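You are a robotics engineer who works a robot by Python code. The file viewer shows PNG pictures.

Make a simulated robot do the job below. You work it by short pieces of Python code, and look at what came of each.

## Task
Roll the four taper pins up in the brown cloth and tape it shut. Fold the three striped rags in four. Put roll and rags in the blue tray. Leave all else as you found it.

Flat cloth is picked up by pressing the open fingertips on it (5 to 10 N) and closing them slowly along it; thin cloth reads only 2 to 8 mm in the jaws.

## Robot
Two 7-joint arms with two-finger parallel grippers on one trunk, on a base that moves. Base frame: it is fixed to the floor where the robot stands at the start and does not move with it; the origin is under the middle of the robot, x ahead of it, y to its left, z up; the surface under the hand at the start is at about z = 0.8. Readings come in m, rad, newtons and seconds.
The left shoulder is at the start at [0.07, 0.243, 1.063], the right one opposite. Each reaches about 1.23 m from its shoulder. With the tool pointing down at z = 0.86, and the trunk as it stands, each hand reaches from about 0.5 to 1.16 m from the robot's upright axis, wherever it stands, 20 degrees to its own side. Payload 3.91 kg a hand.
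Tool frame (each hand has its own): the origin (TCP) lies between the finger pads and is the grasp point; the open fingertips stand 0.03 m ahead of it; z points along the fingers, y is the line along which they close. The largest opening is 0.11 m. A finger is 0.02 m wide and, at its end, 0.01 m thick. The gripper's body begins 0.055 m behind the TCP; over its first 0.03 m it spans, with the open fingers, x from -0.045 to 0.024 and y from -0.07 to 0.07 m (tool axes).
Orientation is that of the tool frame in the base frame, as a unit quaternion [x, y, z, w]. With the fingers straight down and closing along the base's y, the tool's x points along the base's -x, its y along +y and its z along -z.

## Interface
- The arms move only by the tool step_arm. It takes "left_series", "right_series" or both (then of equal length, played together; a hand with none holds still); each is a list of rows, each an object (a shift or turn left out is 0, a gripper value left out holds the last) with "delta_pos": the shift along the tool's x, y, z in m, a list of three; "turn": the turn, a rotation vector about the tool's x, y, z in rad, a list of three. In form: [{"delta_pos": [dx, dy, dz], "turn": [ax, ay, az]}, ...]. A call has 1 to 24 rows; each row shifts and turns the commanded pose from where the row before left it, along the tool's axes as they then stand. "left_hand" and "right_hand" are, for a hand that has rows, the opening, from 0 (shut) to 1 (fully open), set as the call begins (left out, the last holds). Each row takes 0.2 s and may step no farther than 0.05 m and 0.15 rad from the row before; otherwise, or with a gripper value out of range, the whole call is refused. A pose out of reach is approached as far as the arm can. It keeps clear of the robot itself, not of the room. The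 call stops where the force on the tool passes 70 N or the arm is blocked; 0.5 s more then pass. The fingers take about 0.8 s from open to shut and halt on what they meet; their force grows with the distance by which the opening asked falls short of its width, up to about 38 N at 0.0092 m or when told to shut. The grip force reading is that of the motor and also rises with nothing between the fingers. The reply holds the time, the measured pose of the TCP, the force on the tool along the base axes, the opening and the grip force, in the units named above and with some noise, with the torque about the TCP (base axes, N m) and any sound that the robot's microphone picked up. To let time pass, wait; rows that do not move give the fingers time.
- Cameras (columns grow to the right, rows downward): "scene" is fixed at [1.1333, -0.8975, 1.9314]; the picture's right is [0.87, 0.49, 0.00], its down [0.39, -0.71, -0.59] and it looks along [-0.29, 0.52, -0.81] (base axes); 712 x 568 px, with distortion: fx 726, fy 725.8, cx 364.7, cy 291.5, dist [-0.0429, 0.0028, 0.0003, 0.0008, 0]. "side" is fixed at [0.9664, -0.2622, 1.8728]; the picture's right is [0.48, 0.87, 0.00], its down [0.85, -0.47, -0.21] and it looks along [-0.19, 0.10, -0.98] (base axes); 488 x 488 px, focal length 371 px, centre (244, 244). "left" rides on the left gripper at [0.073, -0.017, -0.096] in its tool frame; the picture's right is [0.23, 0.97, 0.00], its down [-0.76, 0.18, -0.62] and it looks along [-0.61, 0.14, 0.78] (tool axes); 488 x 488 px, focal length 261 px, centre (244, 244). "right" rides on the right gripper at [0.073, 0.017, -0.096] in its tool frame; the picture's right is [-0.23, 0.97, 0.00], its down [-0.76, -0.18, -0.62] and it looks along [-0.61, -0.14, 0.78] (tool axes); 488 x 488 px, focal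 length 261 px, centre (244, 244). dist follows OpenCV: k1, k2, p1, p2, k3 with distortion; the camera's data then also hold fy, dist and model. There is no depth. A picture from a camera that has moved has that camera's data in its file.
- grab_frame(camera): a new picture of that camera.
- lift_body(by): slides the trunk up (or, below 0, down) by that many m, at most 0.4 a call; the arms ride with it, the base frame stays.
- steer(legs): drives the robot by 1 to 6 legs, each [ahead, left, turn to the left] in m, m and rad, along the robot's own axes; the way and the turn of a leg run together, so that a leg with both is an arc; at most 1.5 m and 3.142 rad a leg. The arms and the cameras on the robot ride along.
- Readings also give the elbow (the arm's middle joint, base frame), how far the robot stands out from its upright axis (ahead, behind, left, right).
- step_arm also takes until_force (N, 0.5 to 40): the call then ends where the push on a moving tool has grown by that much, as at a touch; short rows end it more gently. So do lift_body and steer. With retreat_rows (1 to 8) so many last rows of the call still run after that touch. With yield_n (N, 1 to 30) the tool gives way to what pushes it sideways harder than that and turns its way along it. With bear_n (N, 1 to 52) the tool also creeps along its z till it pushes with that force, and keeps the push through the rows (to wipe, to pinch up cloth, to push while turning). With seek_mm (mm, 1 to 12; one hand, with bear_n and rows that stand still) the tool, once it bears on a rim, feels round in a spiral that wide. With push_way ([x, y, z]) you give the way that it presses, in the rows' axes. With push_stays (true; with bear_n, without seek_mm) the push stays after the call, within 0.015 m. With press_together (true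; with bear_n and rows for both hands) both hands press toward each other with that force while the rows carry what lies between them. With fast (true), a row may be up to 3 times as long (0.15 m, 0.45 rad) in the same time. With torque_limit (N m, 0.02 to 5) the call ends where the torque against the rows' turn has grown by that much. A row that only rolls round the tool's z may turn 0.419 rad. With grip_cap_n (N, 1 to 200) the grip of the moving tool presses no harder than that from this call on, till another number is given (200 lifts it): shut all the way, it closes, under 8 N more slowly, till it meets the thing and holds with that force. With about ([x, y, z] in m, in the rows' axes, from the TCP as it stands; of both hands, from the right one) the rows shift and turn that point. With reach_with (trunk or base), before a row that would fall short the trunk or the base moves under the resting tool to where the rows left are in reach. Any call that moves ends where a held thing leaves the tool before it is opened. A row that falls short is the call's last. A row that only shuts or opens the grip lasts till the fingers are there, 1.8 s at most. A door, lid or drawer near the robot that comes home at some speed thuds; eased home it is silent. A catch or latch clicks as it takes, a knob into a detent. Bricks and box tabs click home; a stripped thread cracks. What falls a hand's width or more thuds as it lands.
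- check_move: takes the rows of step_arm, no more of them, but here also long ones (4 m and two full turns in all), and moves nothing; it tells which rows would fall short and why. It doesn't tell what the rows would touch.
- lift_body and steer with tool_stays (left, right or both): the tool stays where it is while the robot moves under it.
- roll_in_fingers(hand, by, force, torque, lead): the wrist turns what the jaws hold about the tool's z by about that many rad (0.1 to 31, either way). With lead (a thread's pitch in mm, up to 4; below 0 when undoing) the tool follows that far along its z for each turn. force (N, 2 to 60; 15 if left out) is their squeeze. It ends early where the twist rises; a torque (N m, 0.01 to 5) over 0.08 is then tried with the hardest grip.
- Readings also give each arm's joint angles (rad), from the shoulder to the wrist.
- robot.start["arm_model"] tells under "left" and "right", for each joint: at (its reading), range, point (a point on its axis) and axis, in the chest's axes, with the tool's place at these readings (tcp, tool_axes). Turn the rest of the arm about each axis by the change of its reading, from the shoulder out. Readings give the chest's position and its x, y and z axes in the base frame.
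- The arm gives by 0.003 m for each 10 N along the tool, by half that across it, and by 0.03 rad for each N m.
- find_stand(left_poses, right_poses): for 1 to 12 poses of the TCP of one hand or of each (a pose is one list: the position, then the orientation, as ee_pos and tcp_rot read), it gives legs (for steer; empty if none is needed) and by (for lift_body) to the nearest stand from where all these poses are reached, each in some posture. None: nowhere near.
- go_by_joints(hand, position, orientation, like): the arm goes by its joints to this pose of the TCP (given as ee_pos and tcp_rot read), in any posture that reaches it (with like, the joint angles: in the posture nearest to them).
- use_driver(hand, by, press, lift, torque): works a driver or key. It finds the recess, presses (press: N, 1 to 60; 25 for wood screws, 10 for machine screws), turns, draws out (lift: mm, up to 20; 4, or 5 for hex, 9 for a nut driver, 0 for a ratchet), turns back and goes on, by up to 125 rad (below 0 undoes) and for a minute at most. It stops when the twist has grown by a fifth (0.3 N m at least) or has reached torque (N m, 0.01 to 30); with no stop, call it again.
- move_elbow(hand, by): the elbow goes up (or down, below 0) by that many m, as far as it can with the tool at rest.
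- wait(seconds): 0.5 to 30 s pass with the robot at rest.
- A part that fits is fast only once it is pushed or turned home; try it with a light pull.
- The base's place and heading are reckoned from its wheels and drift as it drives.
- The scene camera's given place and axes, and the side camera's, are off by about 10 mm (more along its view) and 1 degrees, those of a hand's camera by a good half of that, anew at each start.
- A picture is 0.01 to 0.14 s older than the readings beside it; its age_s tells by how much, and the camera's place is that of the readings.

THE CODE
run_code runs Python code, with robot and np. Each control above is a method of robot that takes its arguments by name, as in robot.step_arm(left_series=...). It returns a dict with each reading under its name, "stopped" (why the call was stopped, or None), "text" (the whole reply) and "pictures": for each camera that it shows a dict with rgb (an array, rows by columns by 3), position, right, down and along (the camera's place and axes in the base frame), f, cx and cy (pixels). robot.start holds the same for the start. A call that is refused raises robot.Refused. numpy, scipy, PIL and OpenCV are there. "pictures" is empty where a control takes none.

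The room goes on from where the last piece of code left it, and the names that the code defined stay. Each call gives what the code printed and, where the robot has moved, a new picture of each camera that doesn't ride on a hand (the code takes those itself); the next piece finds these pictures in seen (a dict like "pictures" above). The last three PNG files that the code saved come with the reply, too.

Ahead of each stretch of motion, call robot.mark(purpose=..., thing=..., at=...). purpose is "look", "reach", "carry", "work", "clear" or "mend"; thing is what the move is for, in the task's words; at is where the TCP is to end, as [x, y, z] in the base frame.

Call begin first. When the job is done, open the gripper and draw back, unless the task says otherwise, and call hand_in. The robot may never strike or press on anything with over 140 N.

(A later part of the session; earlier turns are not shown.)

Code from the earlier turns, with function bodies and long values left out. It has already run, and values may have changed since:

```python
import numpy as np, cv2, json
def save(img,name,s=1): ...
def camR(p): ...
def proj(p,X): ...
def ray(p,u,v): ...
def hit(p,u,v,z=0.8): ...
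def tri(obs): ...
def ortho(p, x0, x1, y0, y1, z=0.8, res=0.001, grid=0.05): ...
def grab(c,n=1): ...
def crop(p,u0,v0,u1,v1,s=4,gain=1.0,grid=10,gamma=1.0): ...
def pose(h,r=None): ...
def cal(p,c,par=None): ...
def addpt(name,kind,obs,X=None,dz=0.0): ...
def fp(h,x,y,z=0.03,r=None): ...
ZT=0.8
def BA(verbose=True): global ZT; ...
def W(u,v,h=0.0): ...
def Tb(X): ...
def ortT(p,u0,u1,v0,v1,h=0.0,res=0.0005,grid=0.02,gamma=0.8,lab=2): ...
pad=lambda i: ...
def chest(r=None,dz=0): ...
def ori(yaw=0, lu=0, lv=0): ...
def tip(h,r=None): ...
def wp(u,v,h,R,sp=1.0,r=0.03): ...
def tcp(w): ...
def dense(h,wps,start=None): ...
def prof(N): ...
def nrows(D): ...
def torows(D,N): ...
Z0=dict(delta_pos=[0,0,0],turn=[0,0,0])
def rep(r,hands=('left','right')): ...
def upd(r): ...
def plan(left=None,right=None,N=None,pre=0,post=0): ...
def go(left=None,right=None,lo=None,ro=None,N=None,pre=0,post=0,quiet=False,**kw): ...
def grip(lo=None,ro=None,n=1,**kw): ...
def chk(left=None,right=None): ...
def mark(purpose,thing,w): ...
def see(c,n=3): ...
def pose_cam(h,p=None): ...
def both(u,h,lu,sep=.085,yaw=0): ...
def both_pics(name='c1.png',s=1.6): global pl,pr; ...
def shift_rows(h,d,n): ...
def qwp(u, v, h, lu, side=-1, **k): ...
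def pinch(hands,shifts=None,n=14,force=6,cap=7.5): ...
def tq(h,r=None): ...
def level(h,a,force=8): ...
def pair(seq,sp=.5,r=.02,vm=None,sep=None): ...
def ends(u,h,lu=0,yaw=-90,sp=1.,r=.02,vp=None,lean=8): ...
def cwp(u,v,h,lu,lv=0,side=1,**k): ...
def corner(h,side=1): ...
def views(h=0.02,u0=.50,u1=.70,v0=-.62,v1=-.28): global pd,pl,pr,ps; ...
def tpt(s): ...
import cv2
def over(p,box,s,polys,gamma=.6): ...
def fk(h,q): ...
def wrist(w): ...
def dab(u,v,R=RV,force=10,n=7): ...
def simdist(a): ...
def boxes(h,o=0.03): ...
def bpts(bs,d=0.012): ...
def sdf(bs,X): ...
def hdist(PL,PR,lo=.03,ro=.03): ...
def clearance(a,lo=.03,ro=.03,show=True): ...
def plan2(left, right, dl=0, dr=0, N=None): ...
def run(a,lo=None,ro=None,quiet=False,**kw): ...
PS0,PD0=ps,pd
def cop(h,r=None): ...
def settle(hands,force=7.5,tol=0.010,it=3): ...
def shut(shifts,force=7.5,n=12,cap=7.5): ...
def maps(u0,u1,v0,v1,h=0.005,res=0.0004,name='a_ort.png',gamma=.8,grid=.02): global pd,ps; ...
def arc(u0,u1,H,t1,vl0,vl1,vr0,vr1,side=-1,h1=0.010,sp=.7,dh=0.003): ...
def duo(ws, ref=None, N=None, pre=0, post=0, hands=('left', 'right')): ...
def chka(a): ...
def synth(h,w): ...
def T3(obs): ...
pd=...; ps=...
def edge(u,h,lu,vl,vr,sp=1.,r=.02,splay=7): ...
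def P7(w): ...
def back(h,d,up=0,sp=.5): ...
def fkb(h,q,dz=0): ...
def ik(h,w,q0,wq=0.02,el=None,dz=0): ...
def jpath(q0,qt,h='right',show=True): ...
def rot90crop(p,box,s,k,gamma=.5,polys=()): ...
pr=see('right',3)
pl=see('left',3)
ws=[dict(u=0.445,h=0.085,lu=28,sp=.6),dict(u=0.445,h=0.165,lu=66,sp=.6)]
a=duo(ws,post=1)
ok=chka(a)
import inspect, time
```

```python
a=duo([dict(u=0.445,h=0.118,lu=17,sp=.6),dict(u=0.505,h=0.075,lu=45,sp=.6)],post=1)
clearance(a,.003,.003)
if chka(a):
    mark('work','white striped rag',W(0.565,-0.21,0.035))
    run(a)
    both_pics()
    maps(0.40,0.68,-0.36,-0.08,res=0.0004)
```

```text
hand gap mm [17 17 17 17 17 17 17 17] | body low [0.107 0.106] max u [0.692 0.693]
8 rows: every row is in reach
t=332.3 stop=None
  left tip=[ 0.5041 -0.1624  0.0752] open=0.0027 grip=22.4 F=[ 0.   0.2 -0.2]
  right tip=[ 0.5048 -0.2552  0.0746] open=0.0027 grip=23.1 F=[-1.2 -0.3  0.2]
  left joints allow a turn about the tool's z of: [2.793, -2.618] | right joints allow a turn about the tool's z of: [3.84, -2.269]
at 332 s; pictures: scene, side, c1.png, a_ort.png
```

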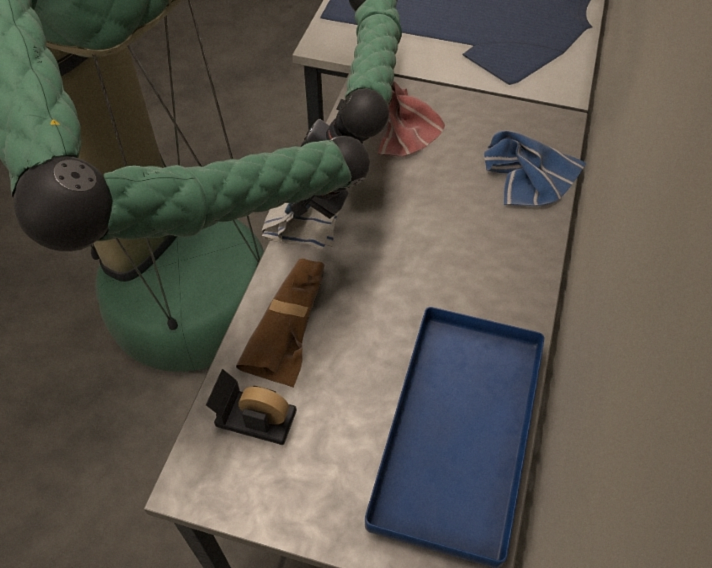

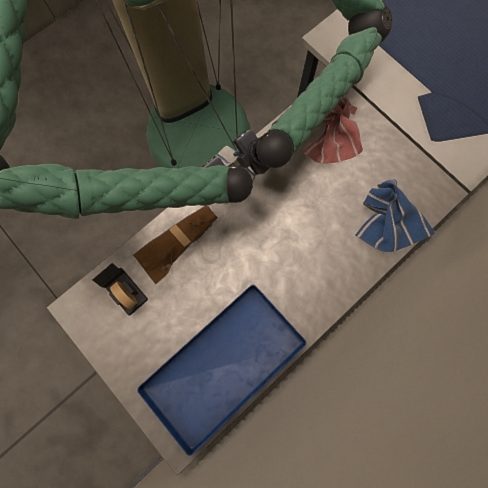

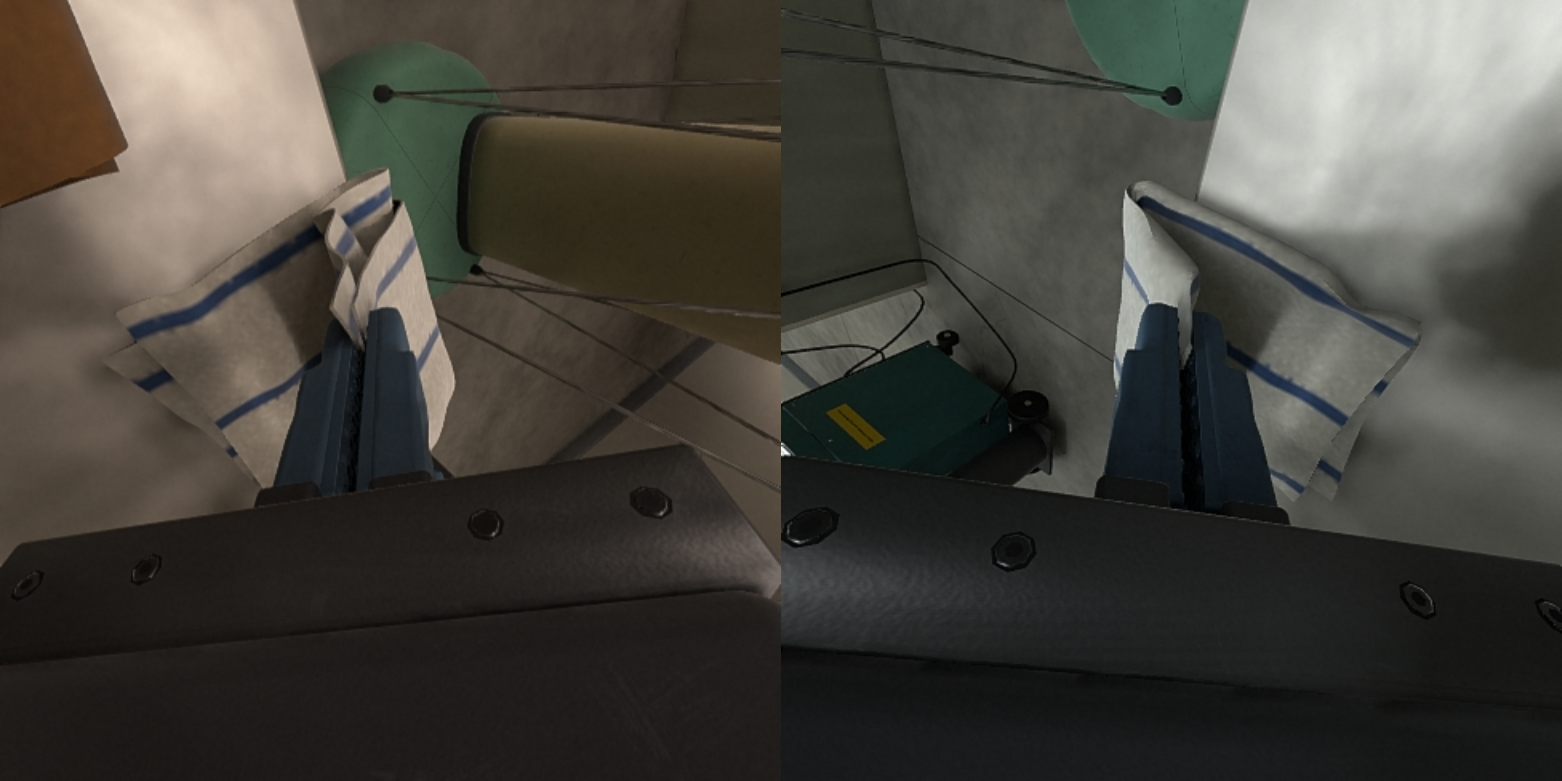

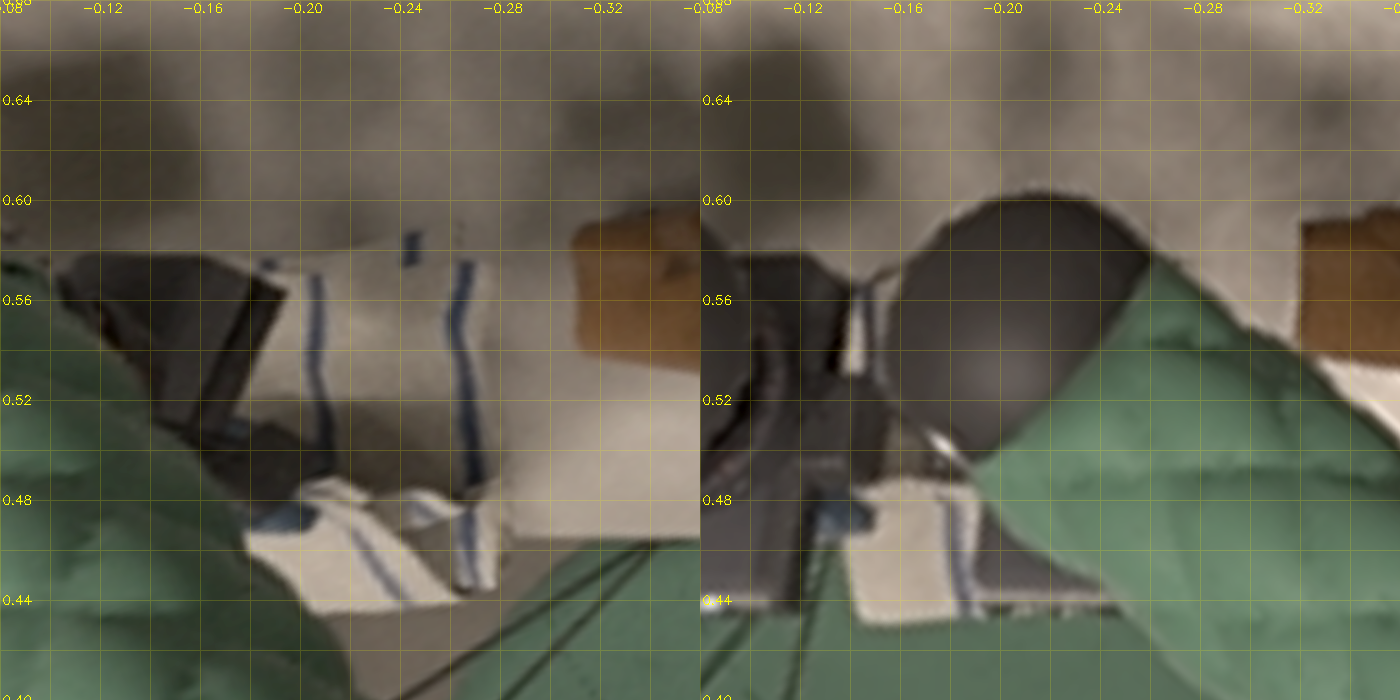

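```python
a=duo([dict(u=0.532,h=0.045,lu=9,sp=.5),dict(u=0.548,h=0.016,lu=16,sp=.4)],post=1)
clearance(a,.018,.018)
if chka(a):
    run(a)
    both_pics()
    maps(0.40,0.68,-0.36,-0.08,res=0.0004)
```

```text
hand gap mm [18 18 18 18 18 18] | body low [0.018 0.017] max u [0.784 0.785]
6 rows: every row is in reach
t=334.1 stop=None
  left tip=[ 0.5481 -0.162   0.0161] open=0.0027 grip=22.6 F=[ 0.2 -0.1 -0.2]
  right tip=[ 0.5487 -0.2548  0.0157] open=0.0027 grip=22.7 F=[-1.1 -0.4  1.3]
  left joints allow a turn about the tool's z of: [2.618, -2.618] | right joints allow a turn about the tool's z of: [4.014, -2.269]
at 334 s; pictures: scene, side, c1.png, a_ort.png
```

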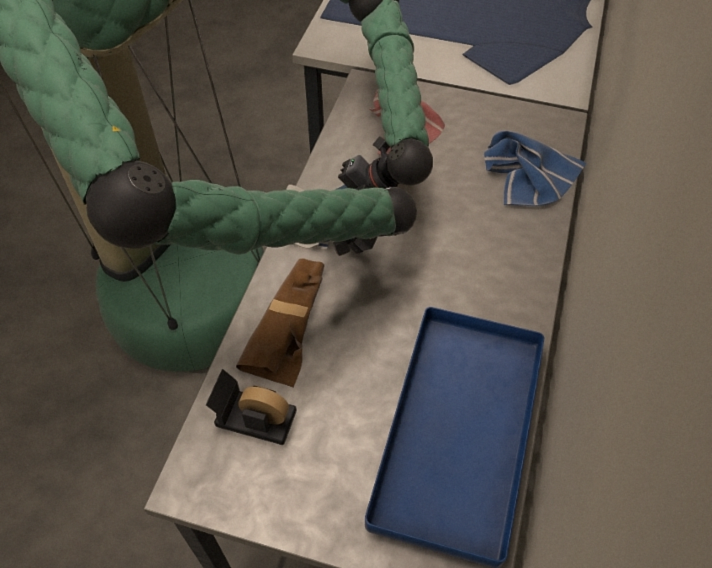

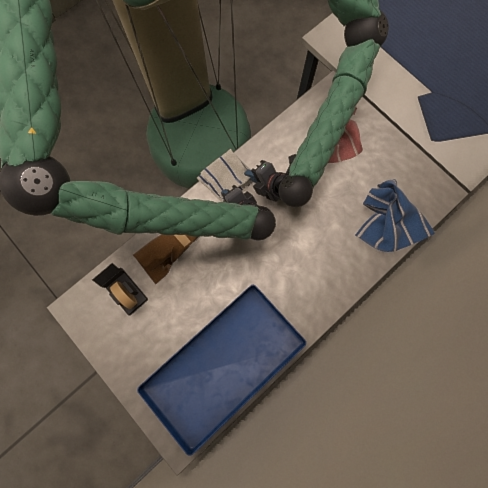

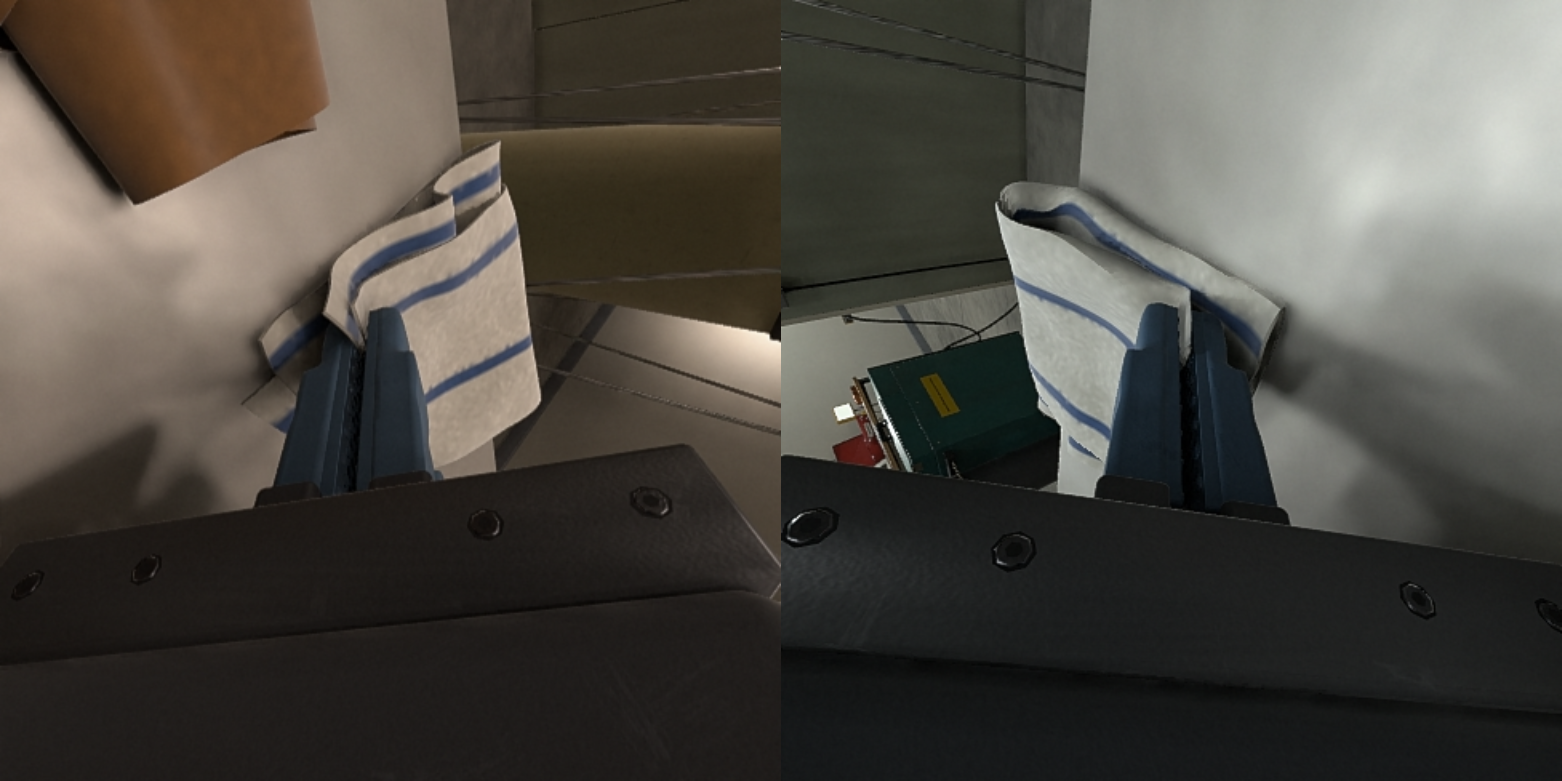

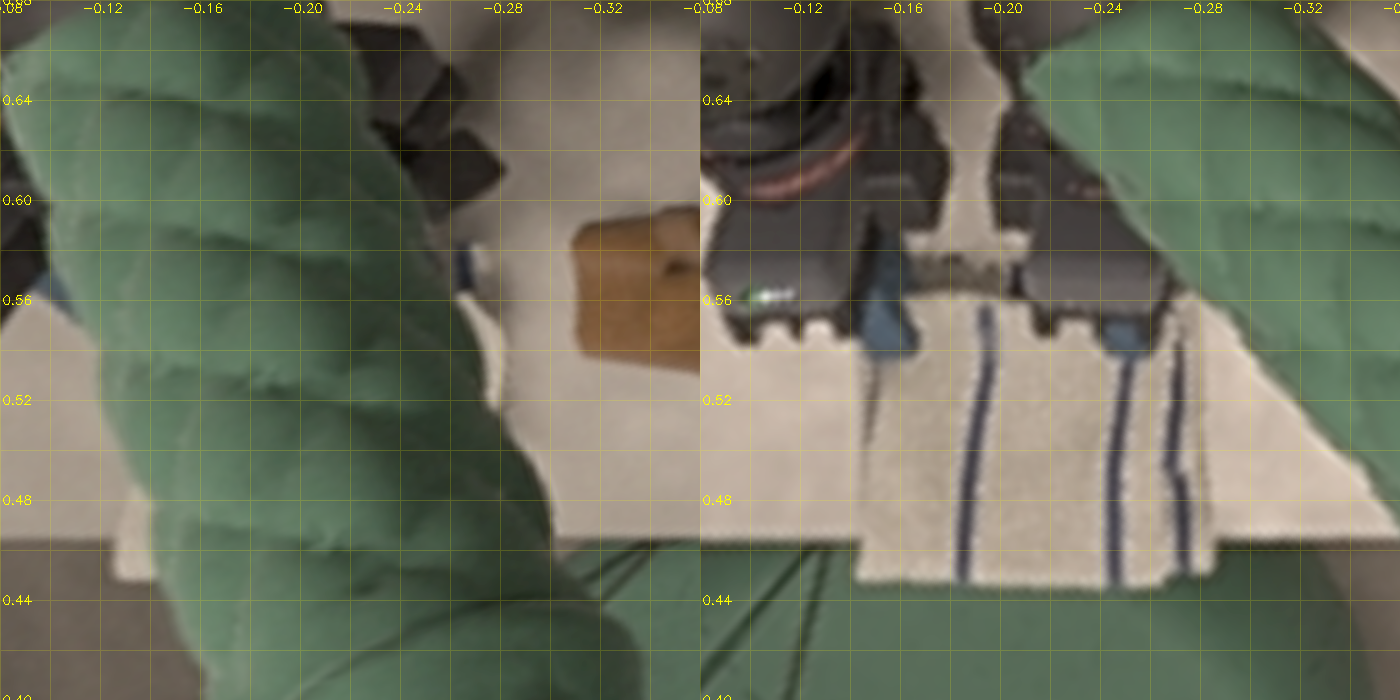

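```python
save(np.hstack([ortT(PS0,0.46,0.76,-0.02,0.30,h=0.006,res=0.0004,grid=.02,gamma=.7),ortT(PD0,0.46,0.76,-0.02,0.30,h=0.006,res=0.0004,grid=.02,gamma=.7)]),'red.png')
save(np.hstack([ortT(PS0,0.78,1.08,-0.10,0.22,h=0.006,res=0.0004,grid=.02,gamma=.6),ortT(PD0,0.78,1.08,-0.10,0.22,h=0.006,res=0.0004,grid=.02,gamma=.6)]),'blue.png')
```

```text
at 334 s; pictures: red.png, blue.png
```

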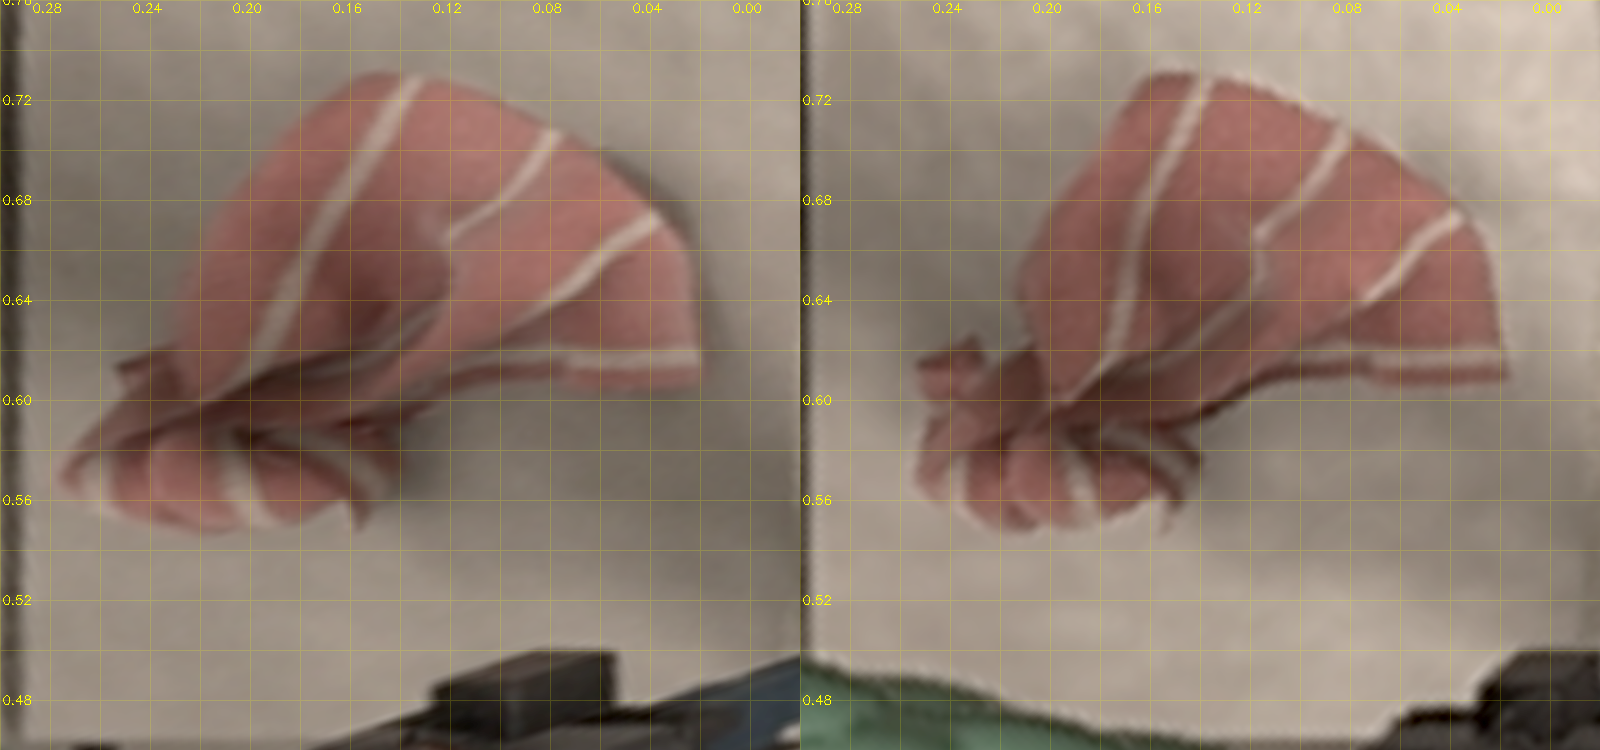

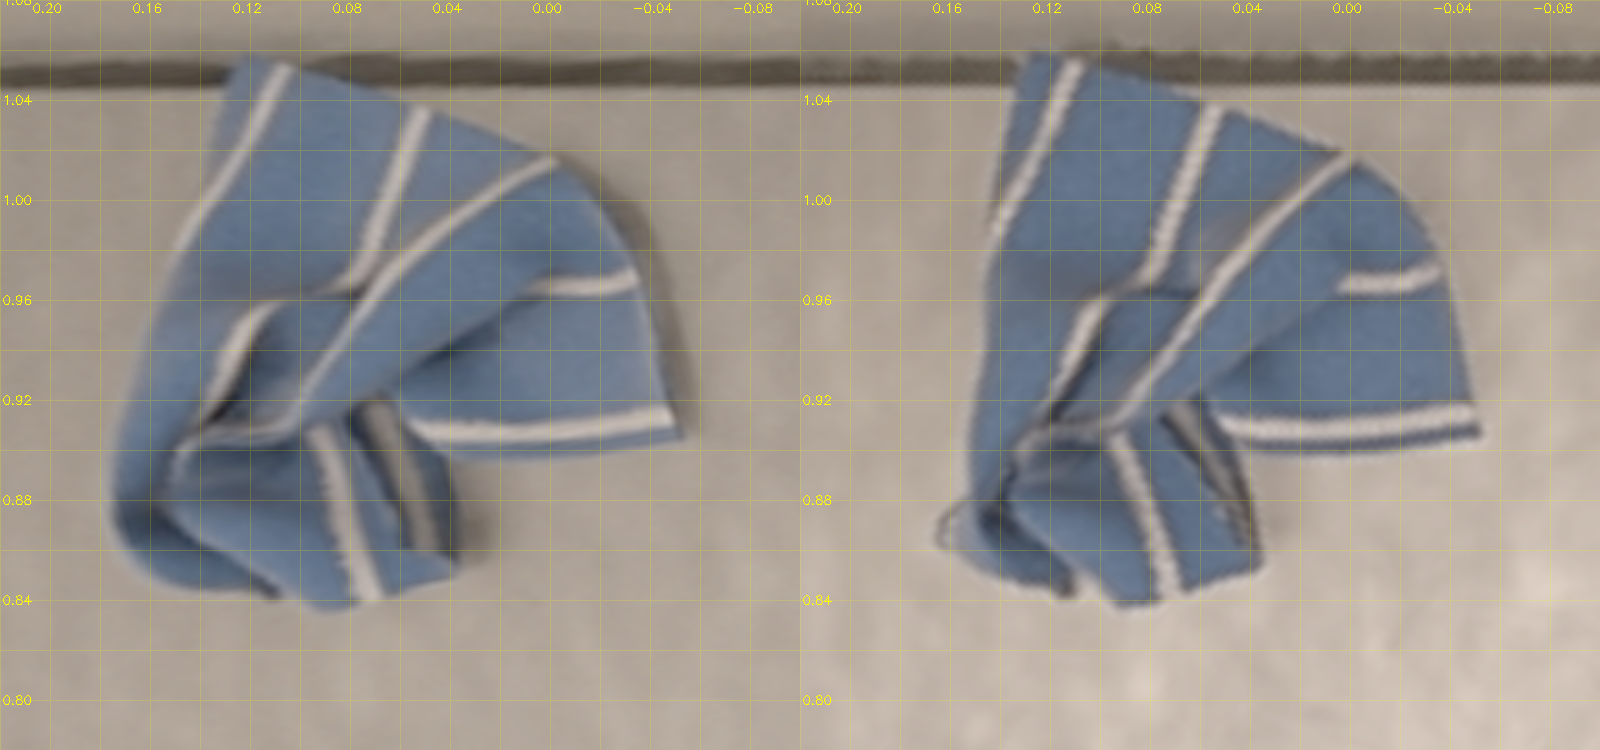

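```python
Lw=[back('left',0.04,sp=.45),wp(0.63,-0.11,0.11,ori(-90,30,8),r=.04),wp(0.70,0.18,0.10,ori(-75,0,20))]
Rw=[back('right',0.04,sp=.45),wp(0.63,-0.22,0.11,ori(-270,30,-8),r=.04),wp(0.645,0.015,0.07,ori(-265,0,-5))]
a=plan(Lw,Rw,post=1)
a={k:[Z0]*2+v for k,v in a.items()}
clearance(a,.018,.018)
if chka(a):
    mark('clear','white striped rag',Lw[0])
    a1={k:v[:6] for k,v in a.items()}; 
    # one flowing call: opening first, then out and over to the red rag
    run(a,lo=.018,ro=.018)
    both_pics()
    maps(0.40,0.68,-0.36,-0.08,res=0.0004)
```

```text
hand gap mm [ 18  18  20  23  35  46  61  75  82  87  92  97 100 102 102] | body low [0.018 0.018] max u [0.815 0.815]
15 rows: every row is in reach
t=338.7 stop=None
  left tip=[0.6995 0.1803 0.1007] open=0.0178 grip=0.0 F=[-0.1  0.8  0. ]
  right tip=[0.6446 0.0143 0.0682] open=0.0178 grip=0.0 F=[-1.  -1.   0.3]
  left joints allow a turn about the tool's z of: [2.618, -3.84] | right joints allow a turn about the tool's z of: [4.014, -2.618]
at 339 s; pictures: scene, side, c1.png, a_ort.png
```

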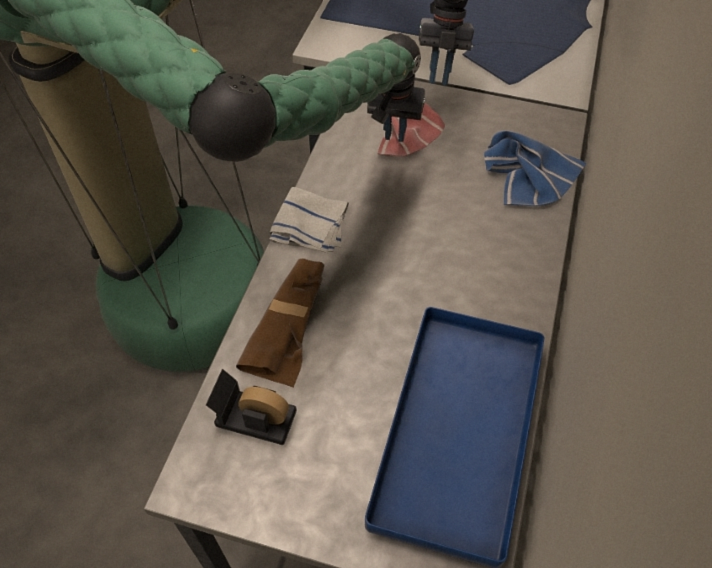

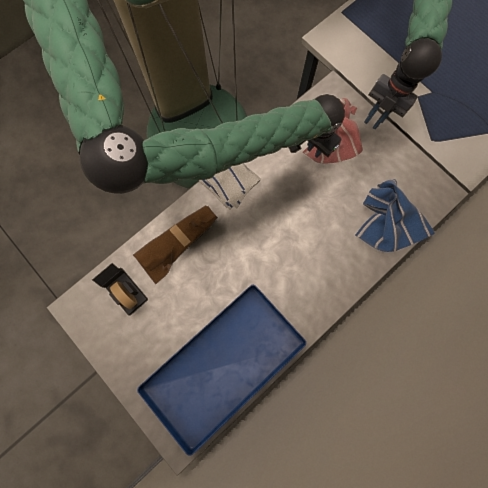

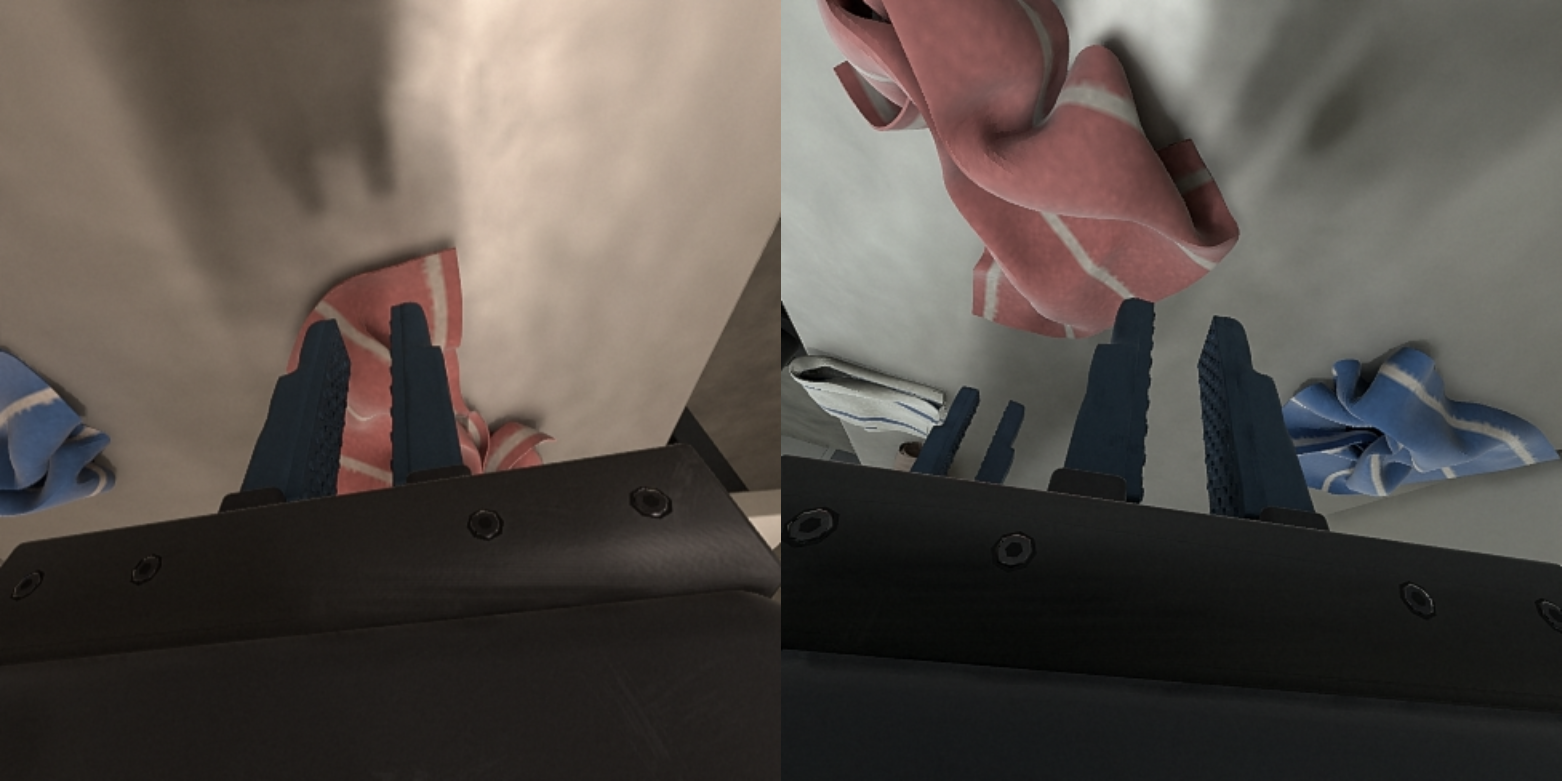

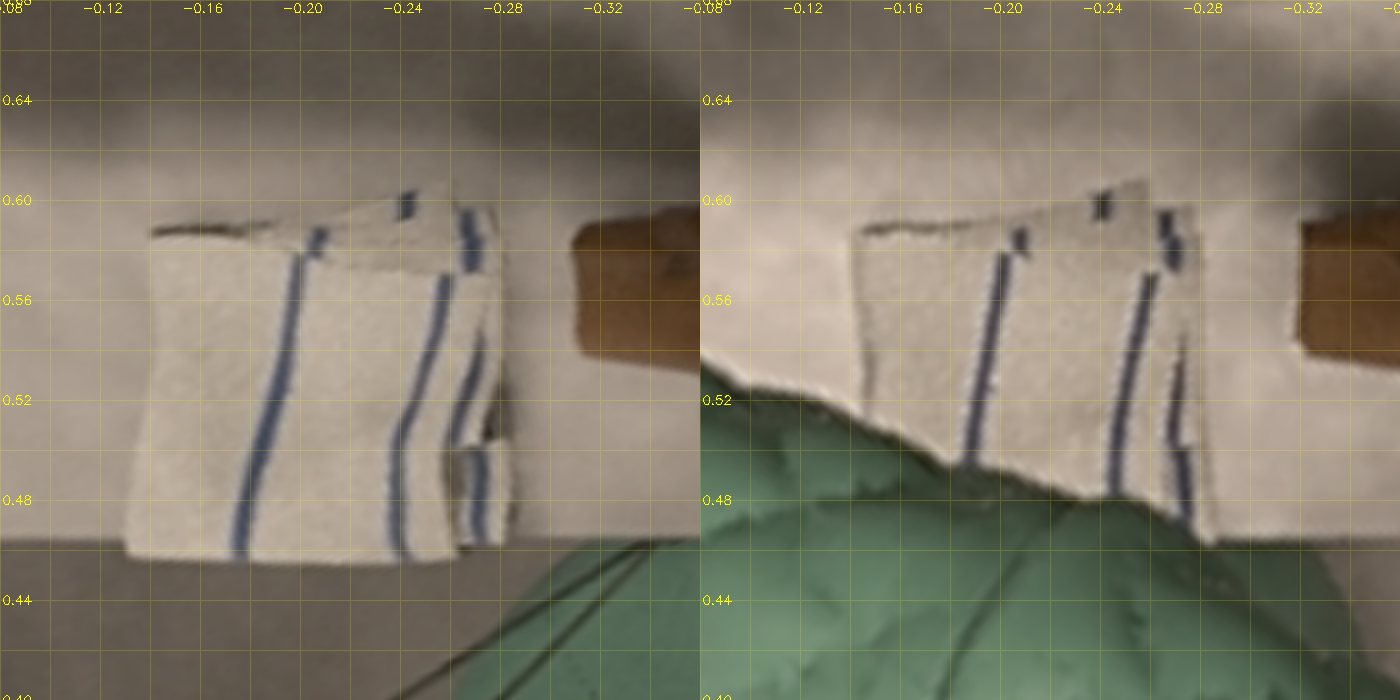

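```python
PL1,PR1=pl,pr
save(np.hstack([ortT(pl,0.56,0.78,0.06,0.28,h=0.004,res=0.0003,grid=.02,gamma=.7),ortT(pr,0.56,0.78,-0.06,0.16,h=0.004,res=0.0003,grid=.02,gamma=.7)]),'red.png')
save(np.hstack([crop(pl,20,0,310,230,s=4,gamma=.7),]),'c2.png')
```

```text
at 339 s; pictures: red.png, c2.png
```

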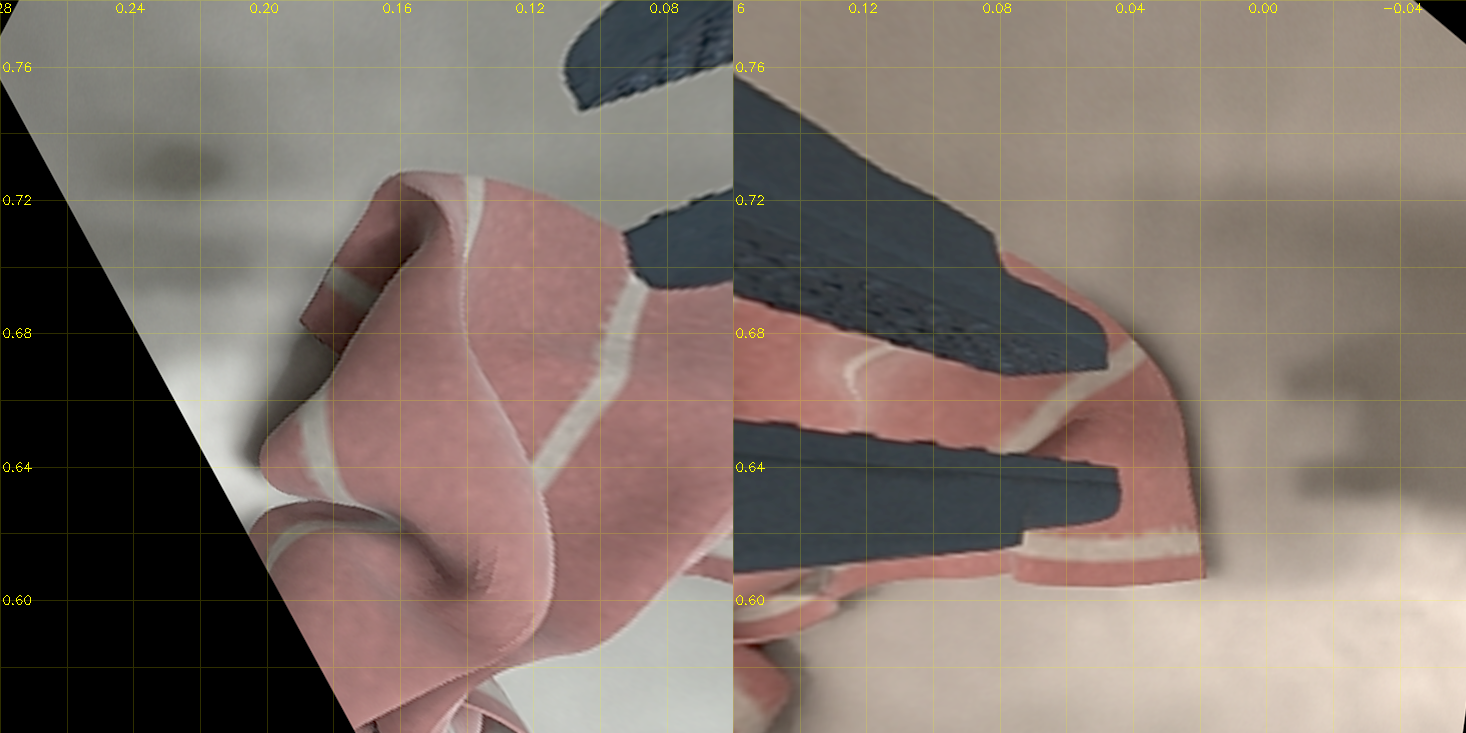

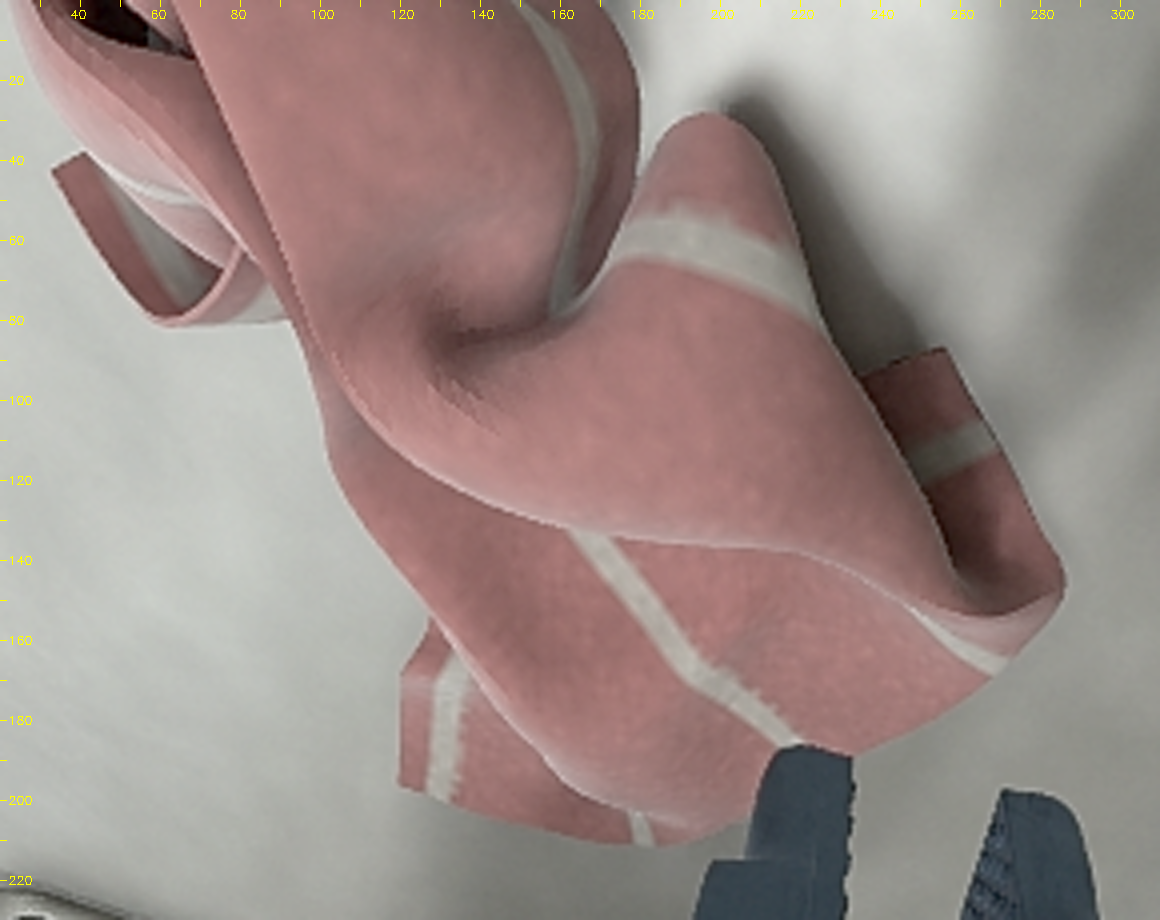

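```python
Lw=[wp(0.716,0.166,0.06,ori(30,0,2),r=.02),wp(0.7145,0.1605,0.028,ori(38),sp=.6)]
Rw=[wp(0.642,0.029,0.028,ori(100),sp=.6)]
a=plan2(Lw,Rw,0,8)
clearance(a,.036,.036)
if chka(a):
    mark('reach','red striped rag',wp(0.7145,0.1605,0.005,ori(38)))
    run(a,lo=.036,ro=.036)
    both_pics()
    def foot(h,o,hh=0.004):
        P,R=pose(h); T=P+R.apply([0,0,.03]); out=[]
        for s in(1,-1):
            q=[T+R.apply([x,s*y,0]) for x,y in((-.01,o/2),(.01,o/2),(.01,o/2+.008),(-.01,o/2+.008))]
            q=[np.array([X[0],X[1],ZT+hh]) for X in q]; out.append((q,(0,255,0)))
        return out
    save(np.hstack([over(pr,(130,90,350,310),4,foot('right',.036)),over(pl,(140,90,360,310),4,foot('left',.036))]),'c2.png')
```

```text
hand gap mm [ 97  87  78  70  63  57  54  54  53  48  41  31  25  19  -2 -10] | body low [0.113 0.113] max u [0.793 0.717]
16 rows: every row is in reach
t=342.3 stop=None
  left tip=[0.7146 0.16   0.0273] open=0.0356 grip=0.1 F=[-0.3  0.9 -0.5]
  right tip=[0.6422 0.0295 0.0279] open=0.0359 grip=0.1 F=[-1.2 -1.1  0.4]
  left joints allow a turn about the tool's z of: [4.887, -1.92] | right joints allow a turn about the tool's z of: [4.189, -2.618]
at 342 s; pictures: scene, side, c1.png, c2.png
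```

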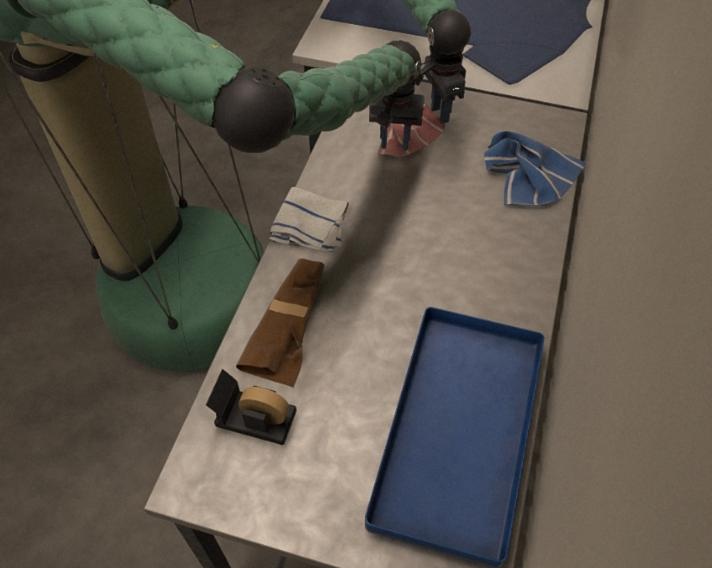

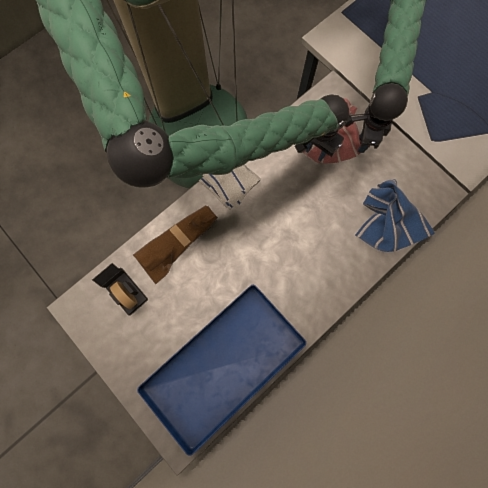

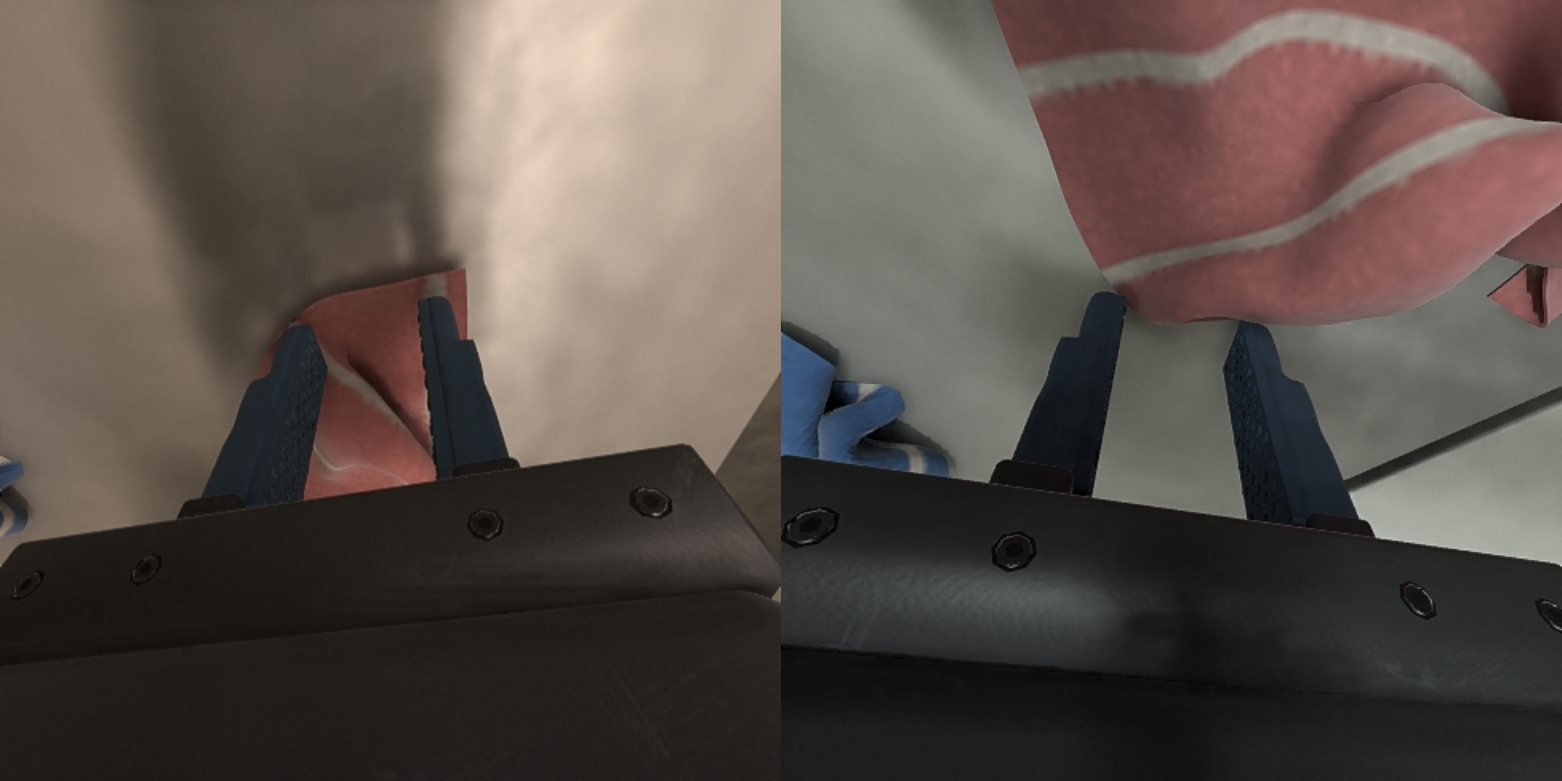

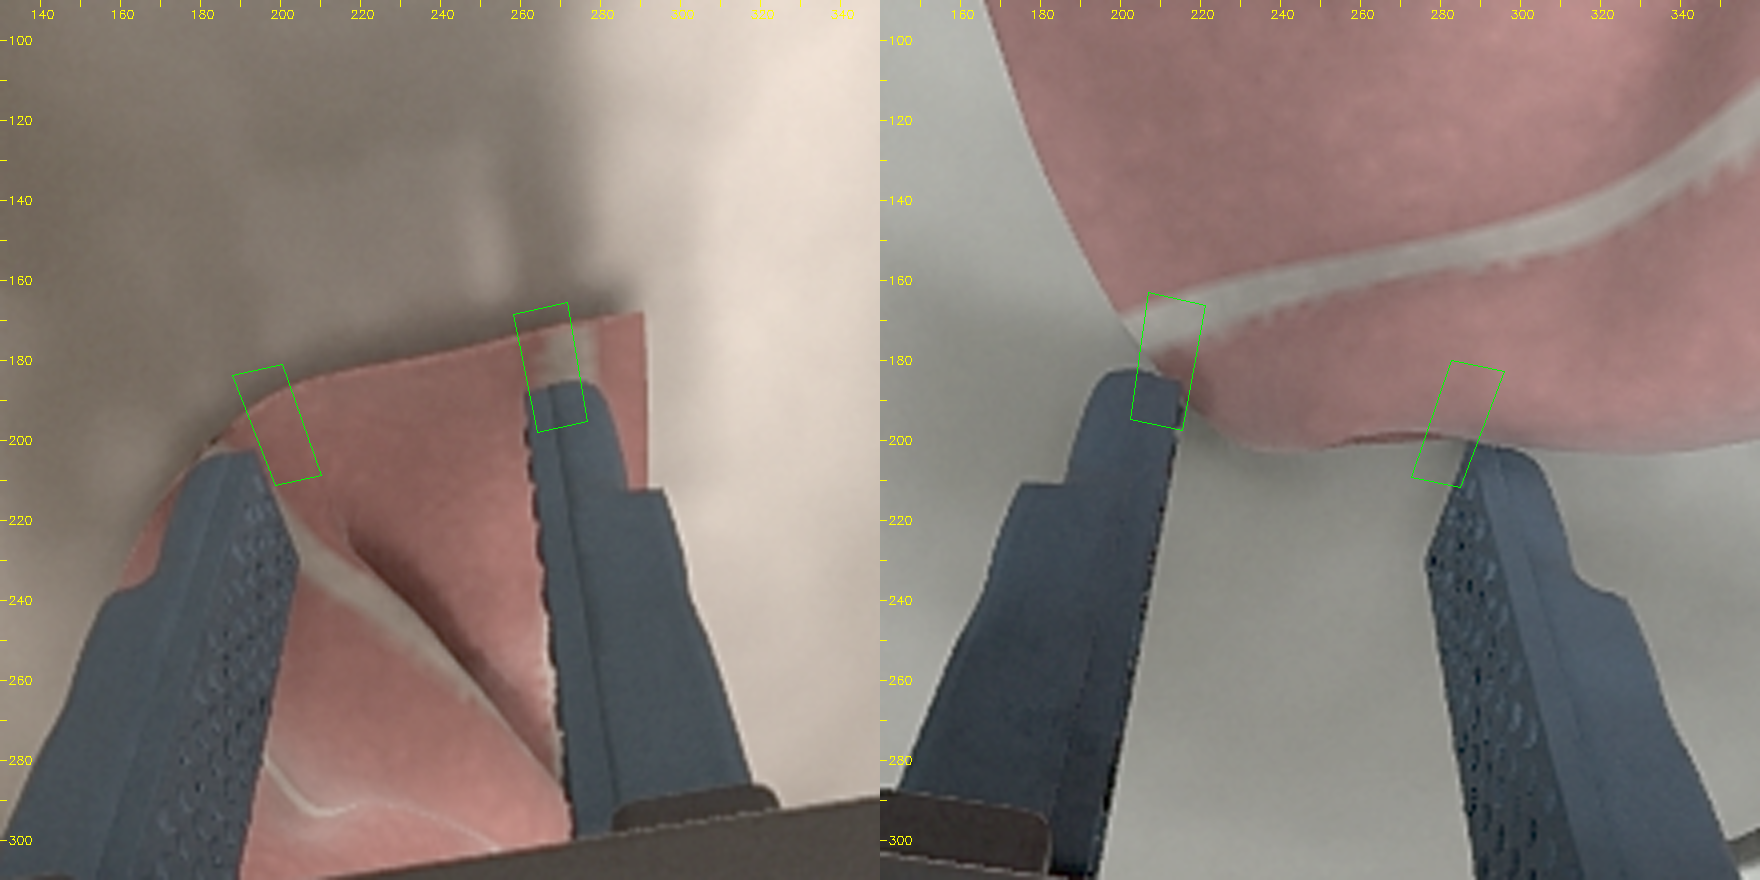

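```python
r=go(left=[wp(0.714,0.1598,0.008,ori(38),sp=.4)],right=[wp(0.642,0.028,0.008,ori(100),sp=.4)])
ok=settle(['left','right'])
both_pics()
print(ok)
```

```text
t=343.4 stop=None
  left tip=[0.7138 0.16   0.0085] open=0.0356 grip=0.1 F=[-0.1  0.8 -0.5]
  right tip=[0.6415 0.0277 0.0087] open=0.0359 grip=0.1 F=[-1.1 -0.6  0.7]
  left joints allow a turn about the tool's z of: [4.887, -2.269] | right joints allow a turn about the tool's z of: [4.189, -2.618]
{'left': (np.float64(0.0083), np.float64(0.0261), np.float64(7.7), np.float64(0.0052)), 'right': (np.float64(-0.015), np.float64(-0.0041), np.float64(9.2), np.float64(0.0046))}
{'left': (np.float64(0.0071), np.float64(0.0214), np.float64(8.4), np.float64(0.0052)), 'right': (np.float64(-0.0295), np.float64(-0.0076), np.float64(7.6), np.float64(0.0046))}
{'left': (np.float64(0.0031), np.float64(0.0182), np.float64(7.6), np.float64(0.0052)), 'right': (np.float64(-0.0152), np.float64(-0.0039), np.float64(7.3), np.float64(0.0047))}
{'left': (np.float64(0.0015), np.float64(0.026), np.float64(7.5), np.float64(0.0052)), 'right': (np.float64(0.0006), np.float64(-0.0028), np.float64(7.4), np.float64(0.0048))}
True
at 346 s; pictures: scene, side, c1.png
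```

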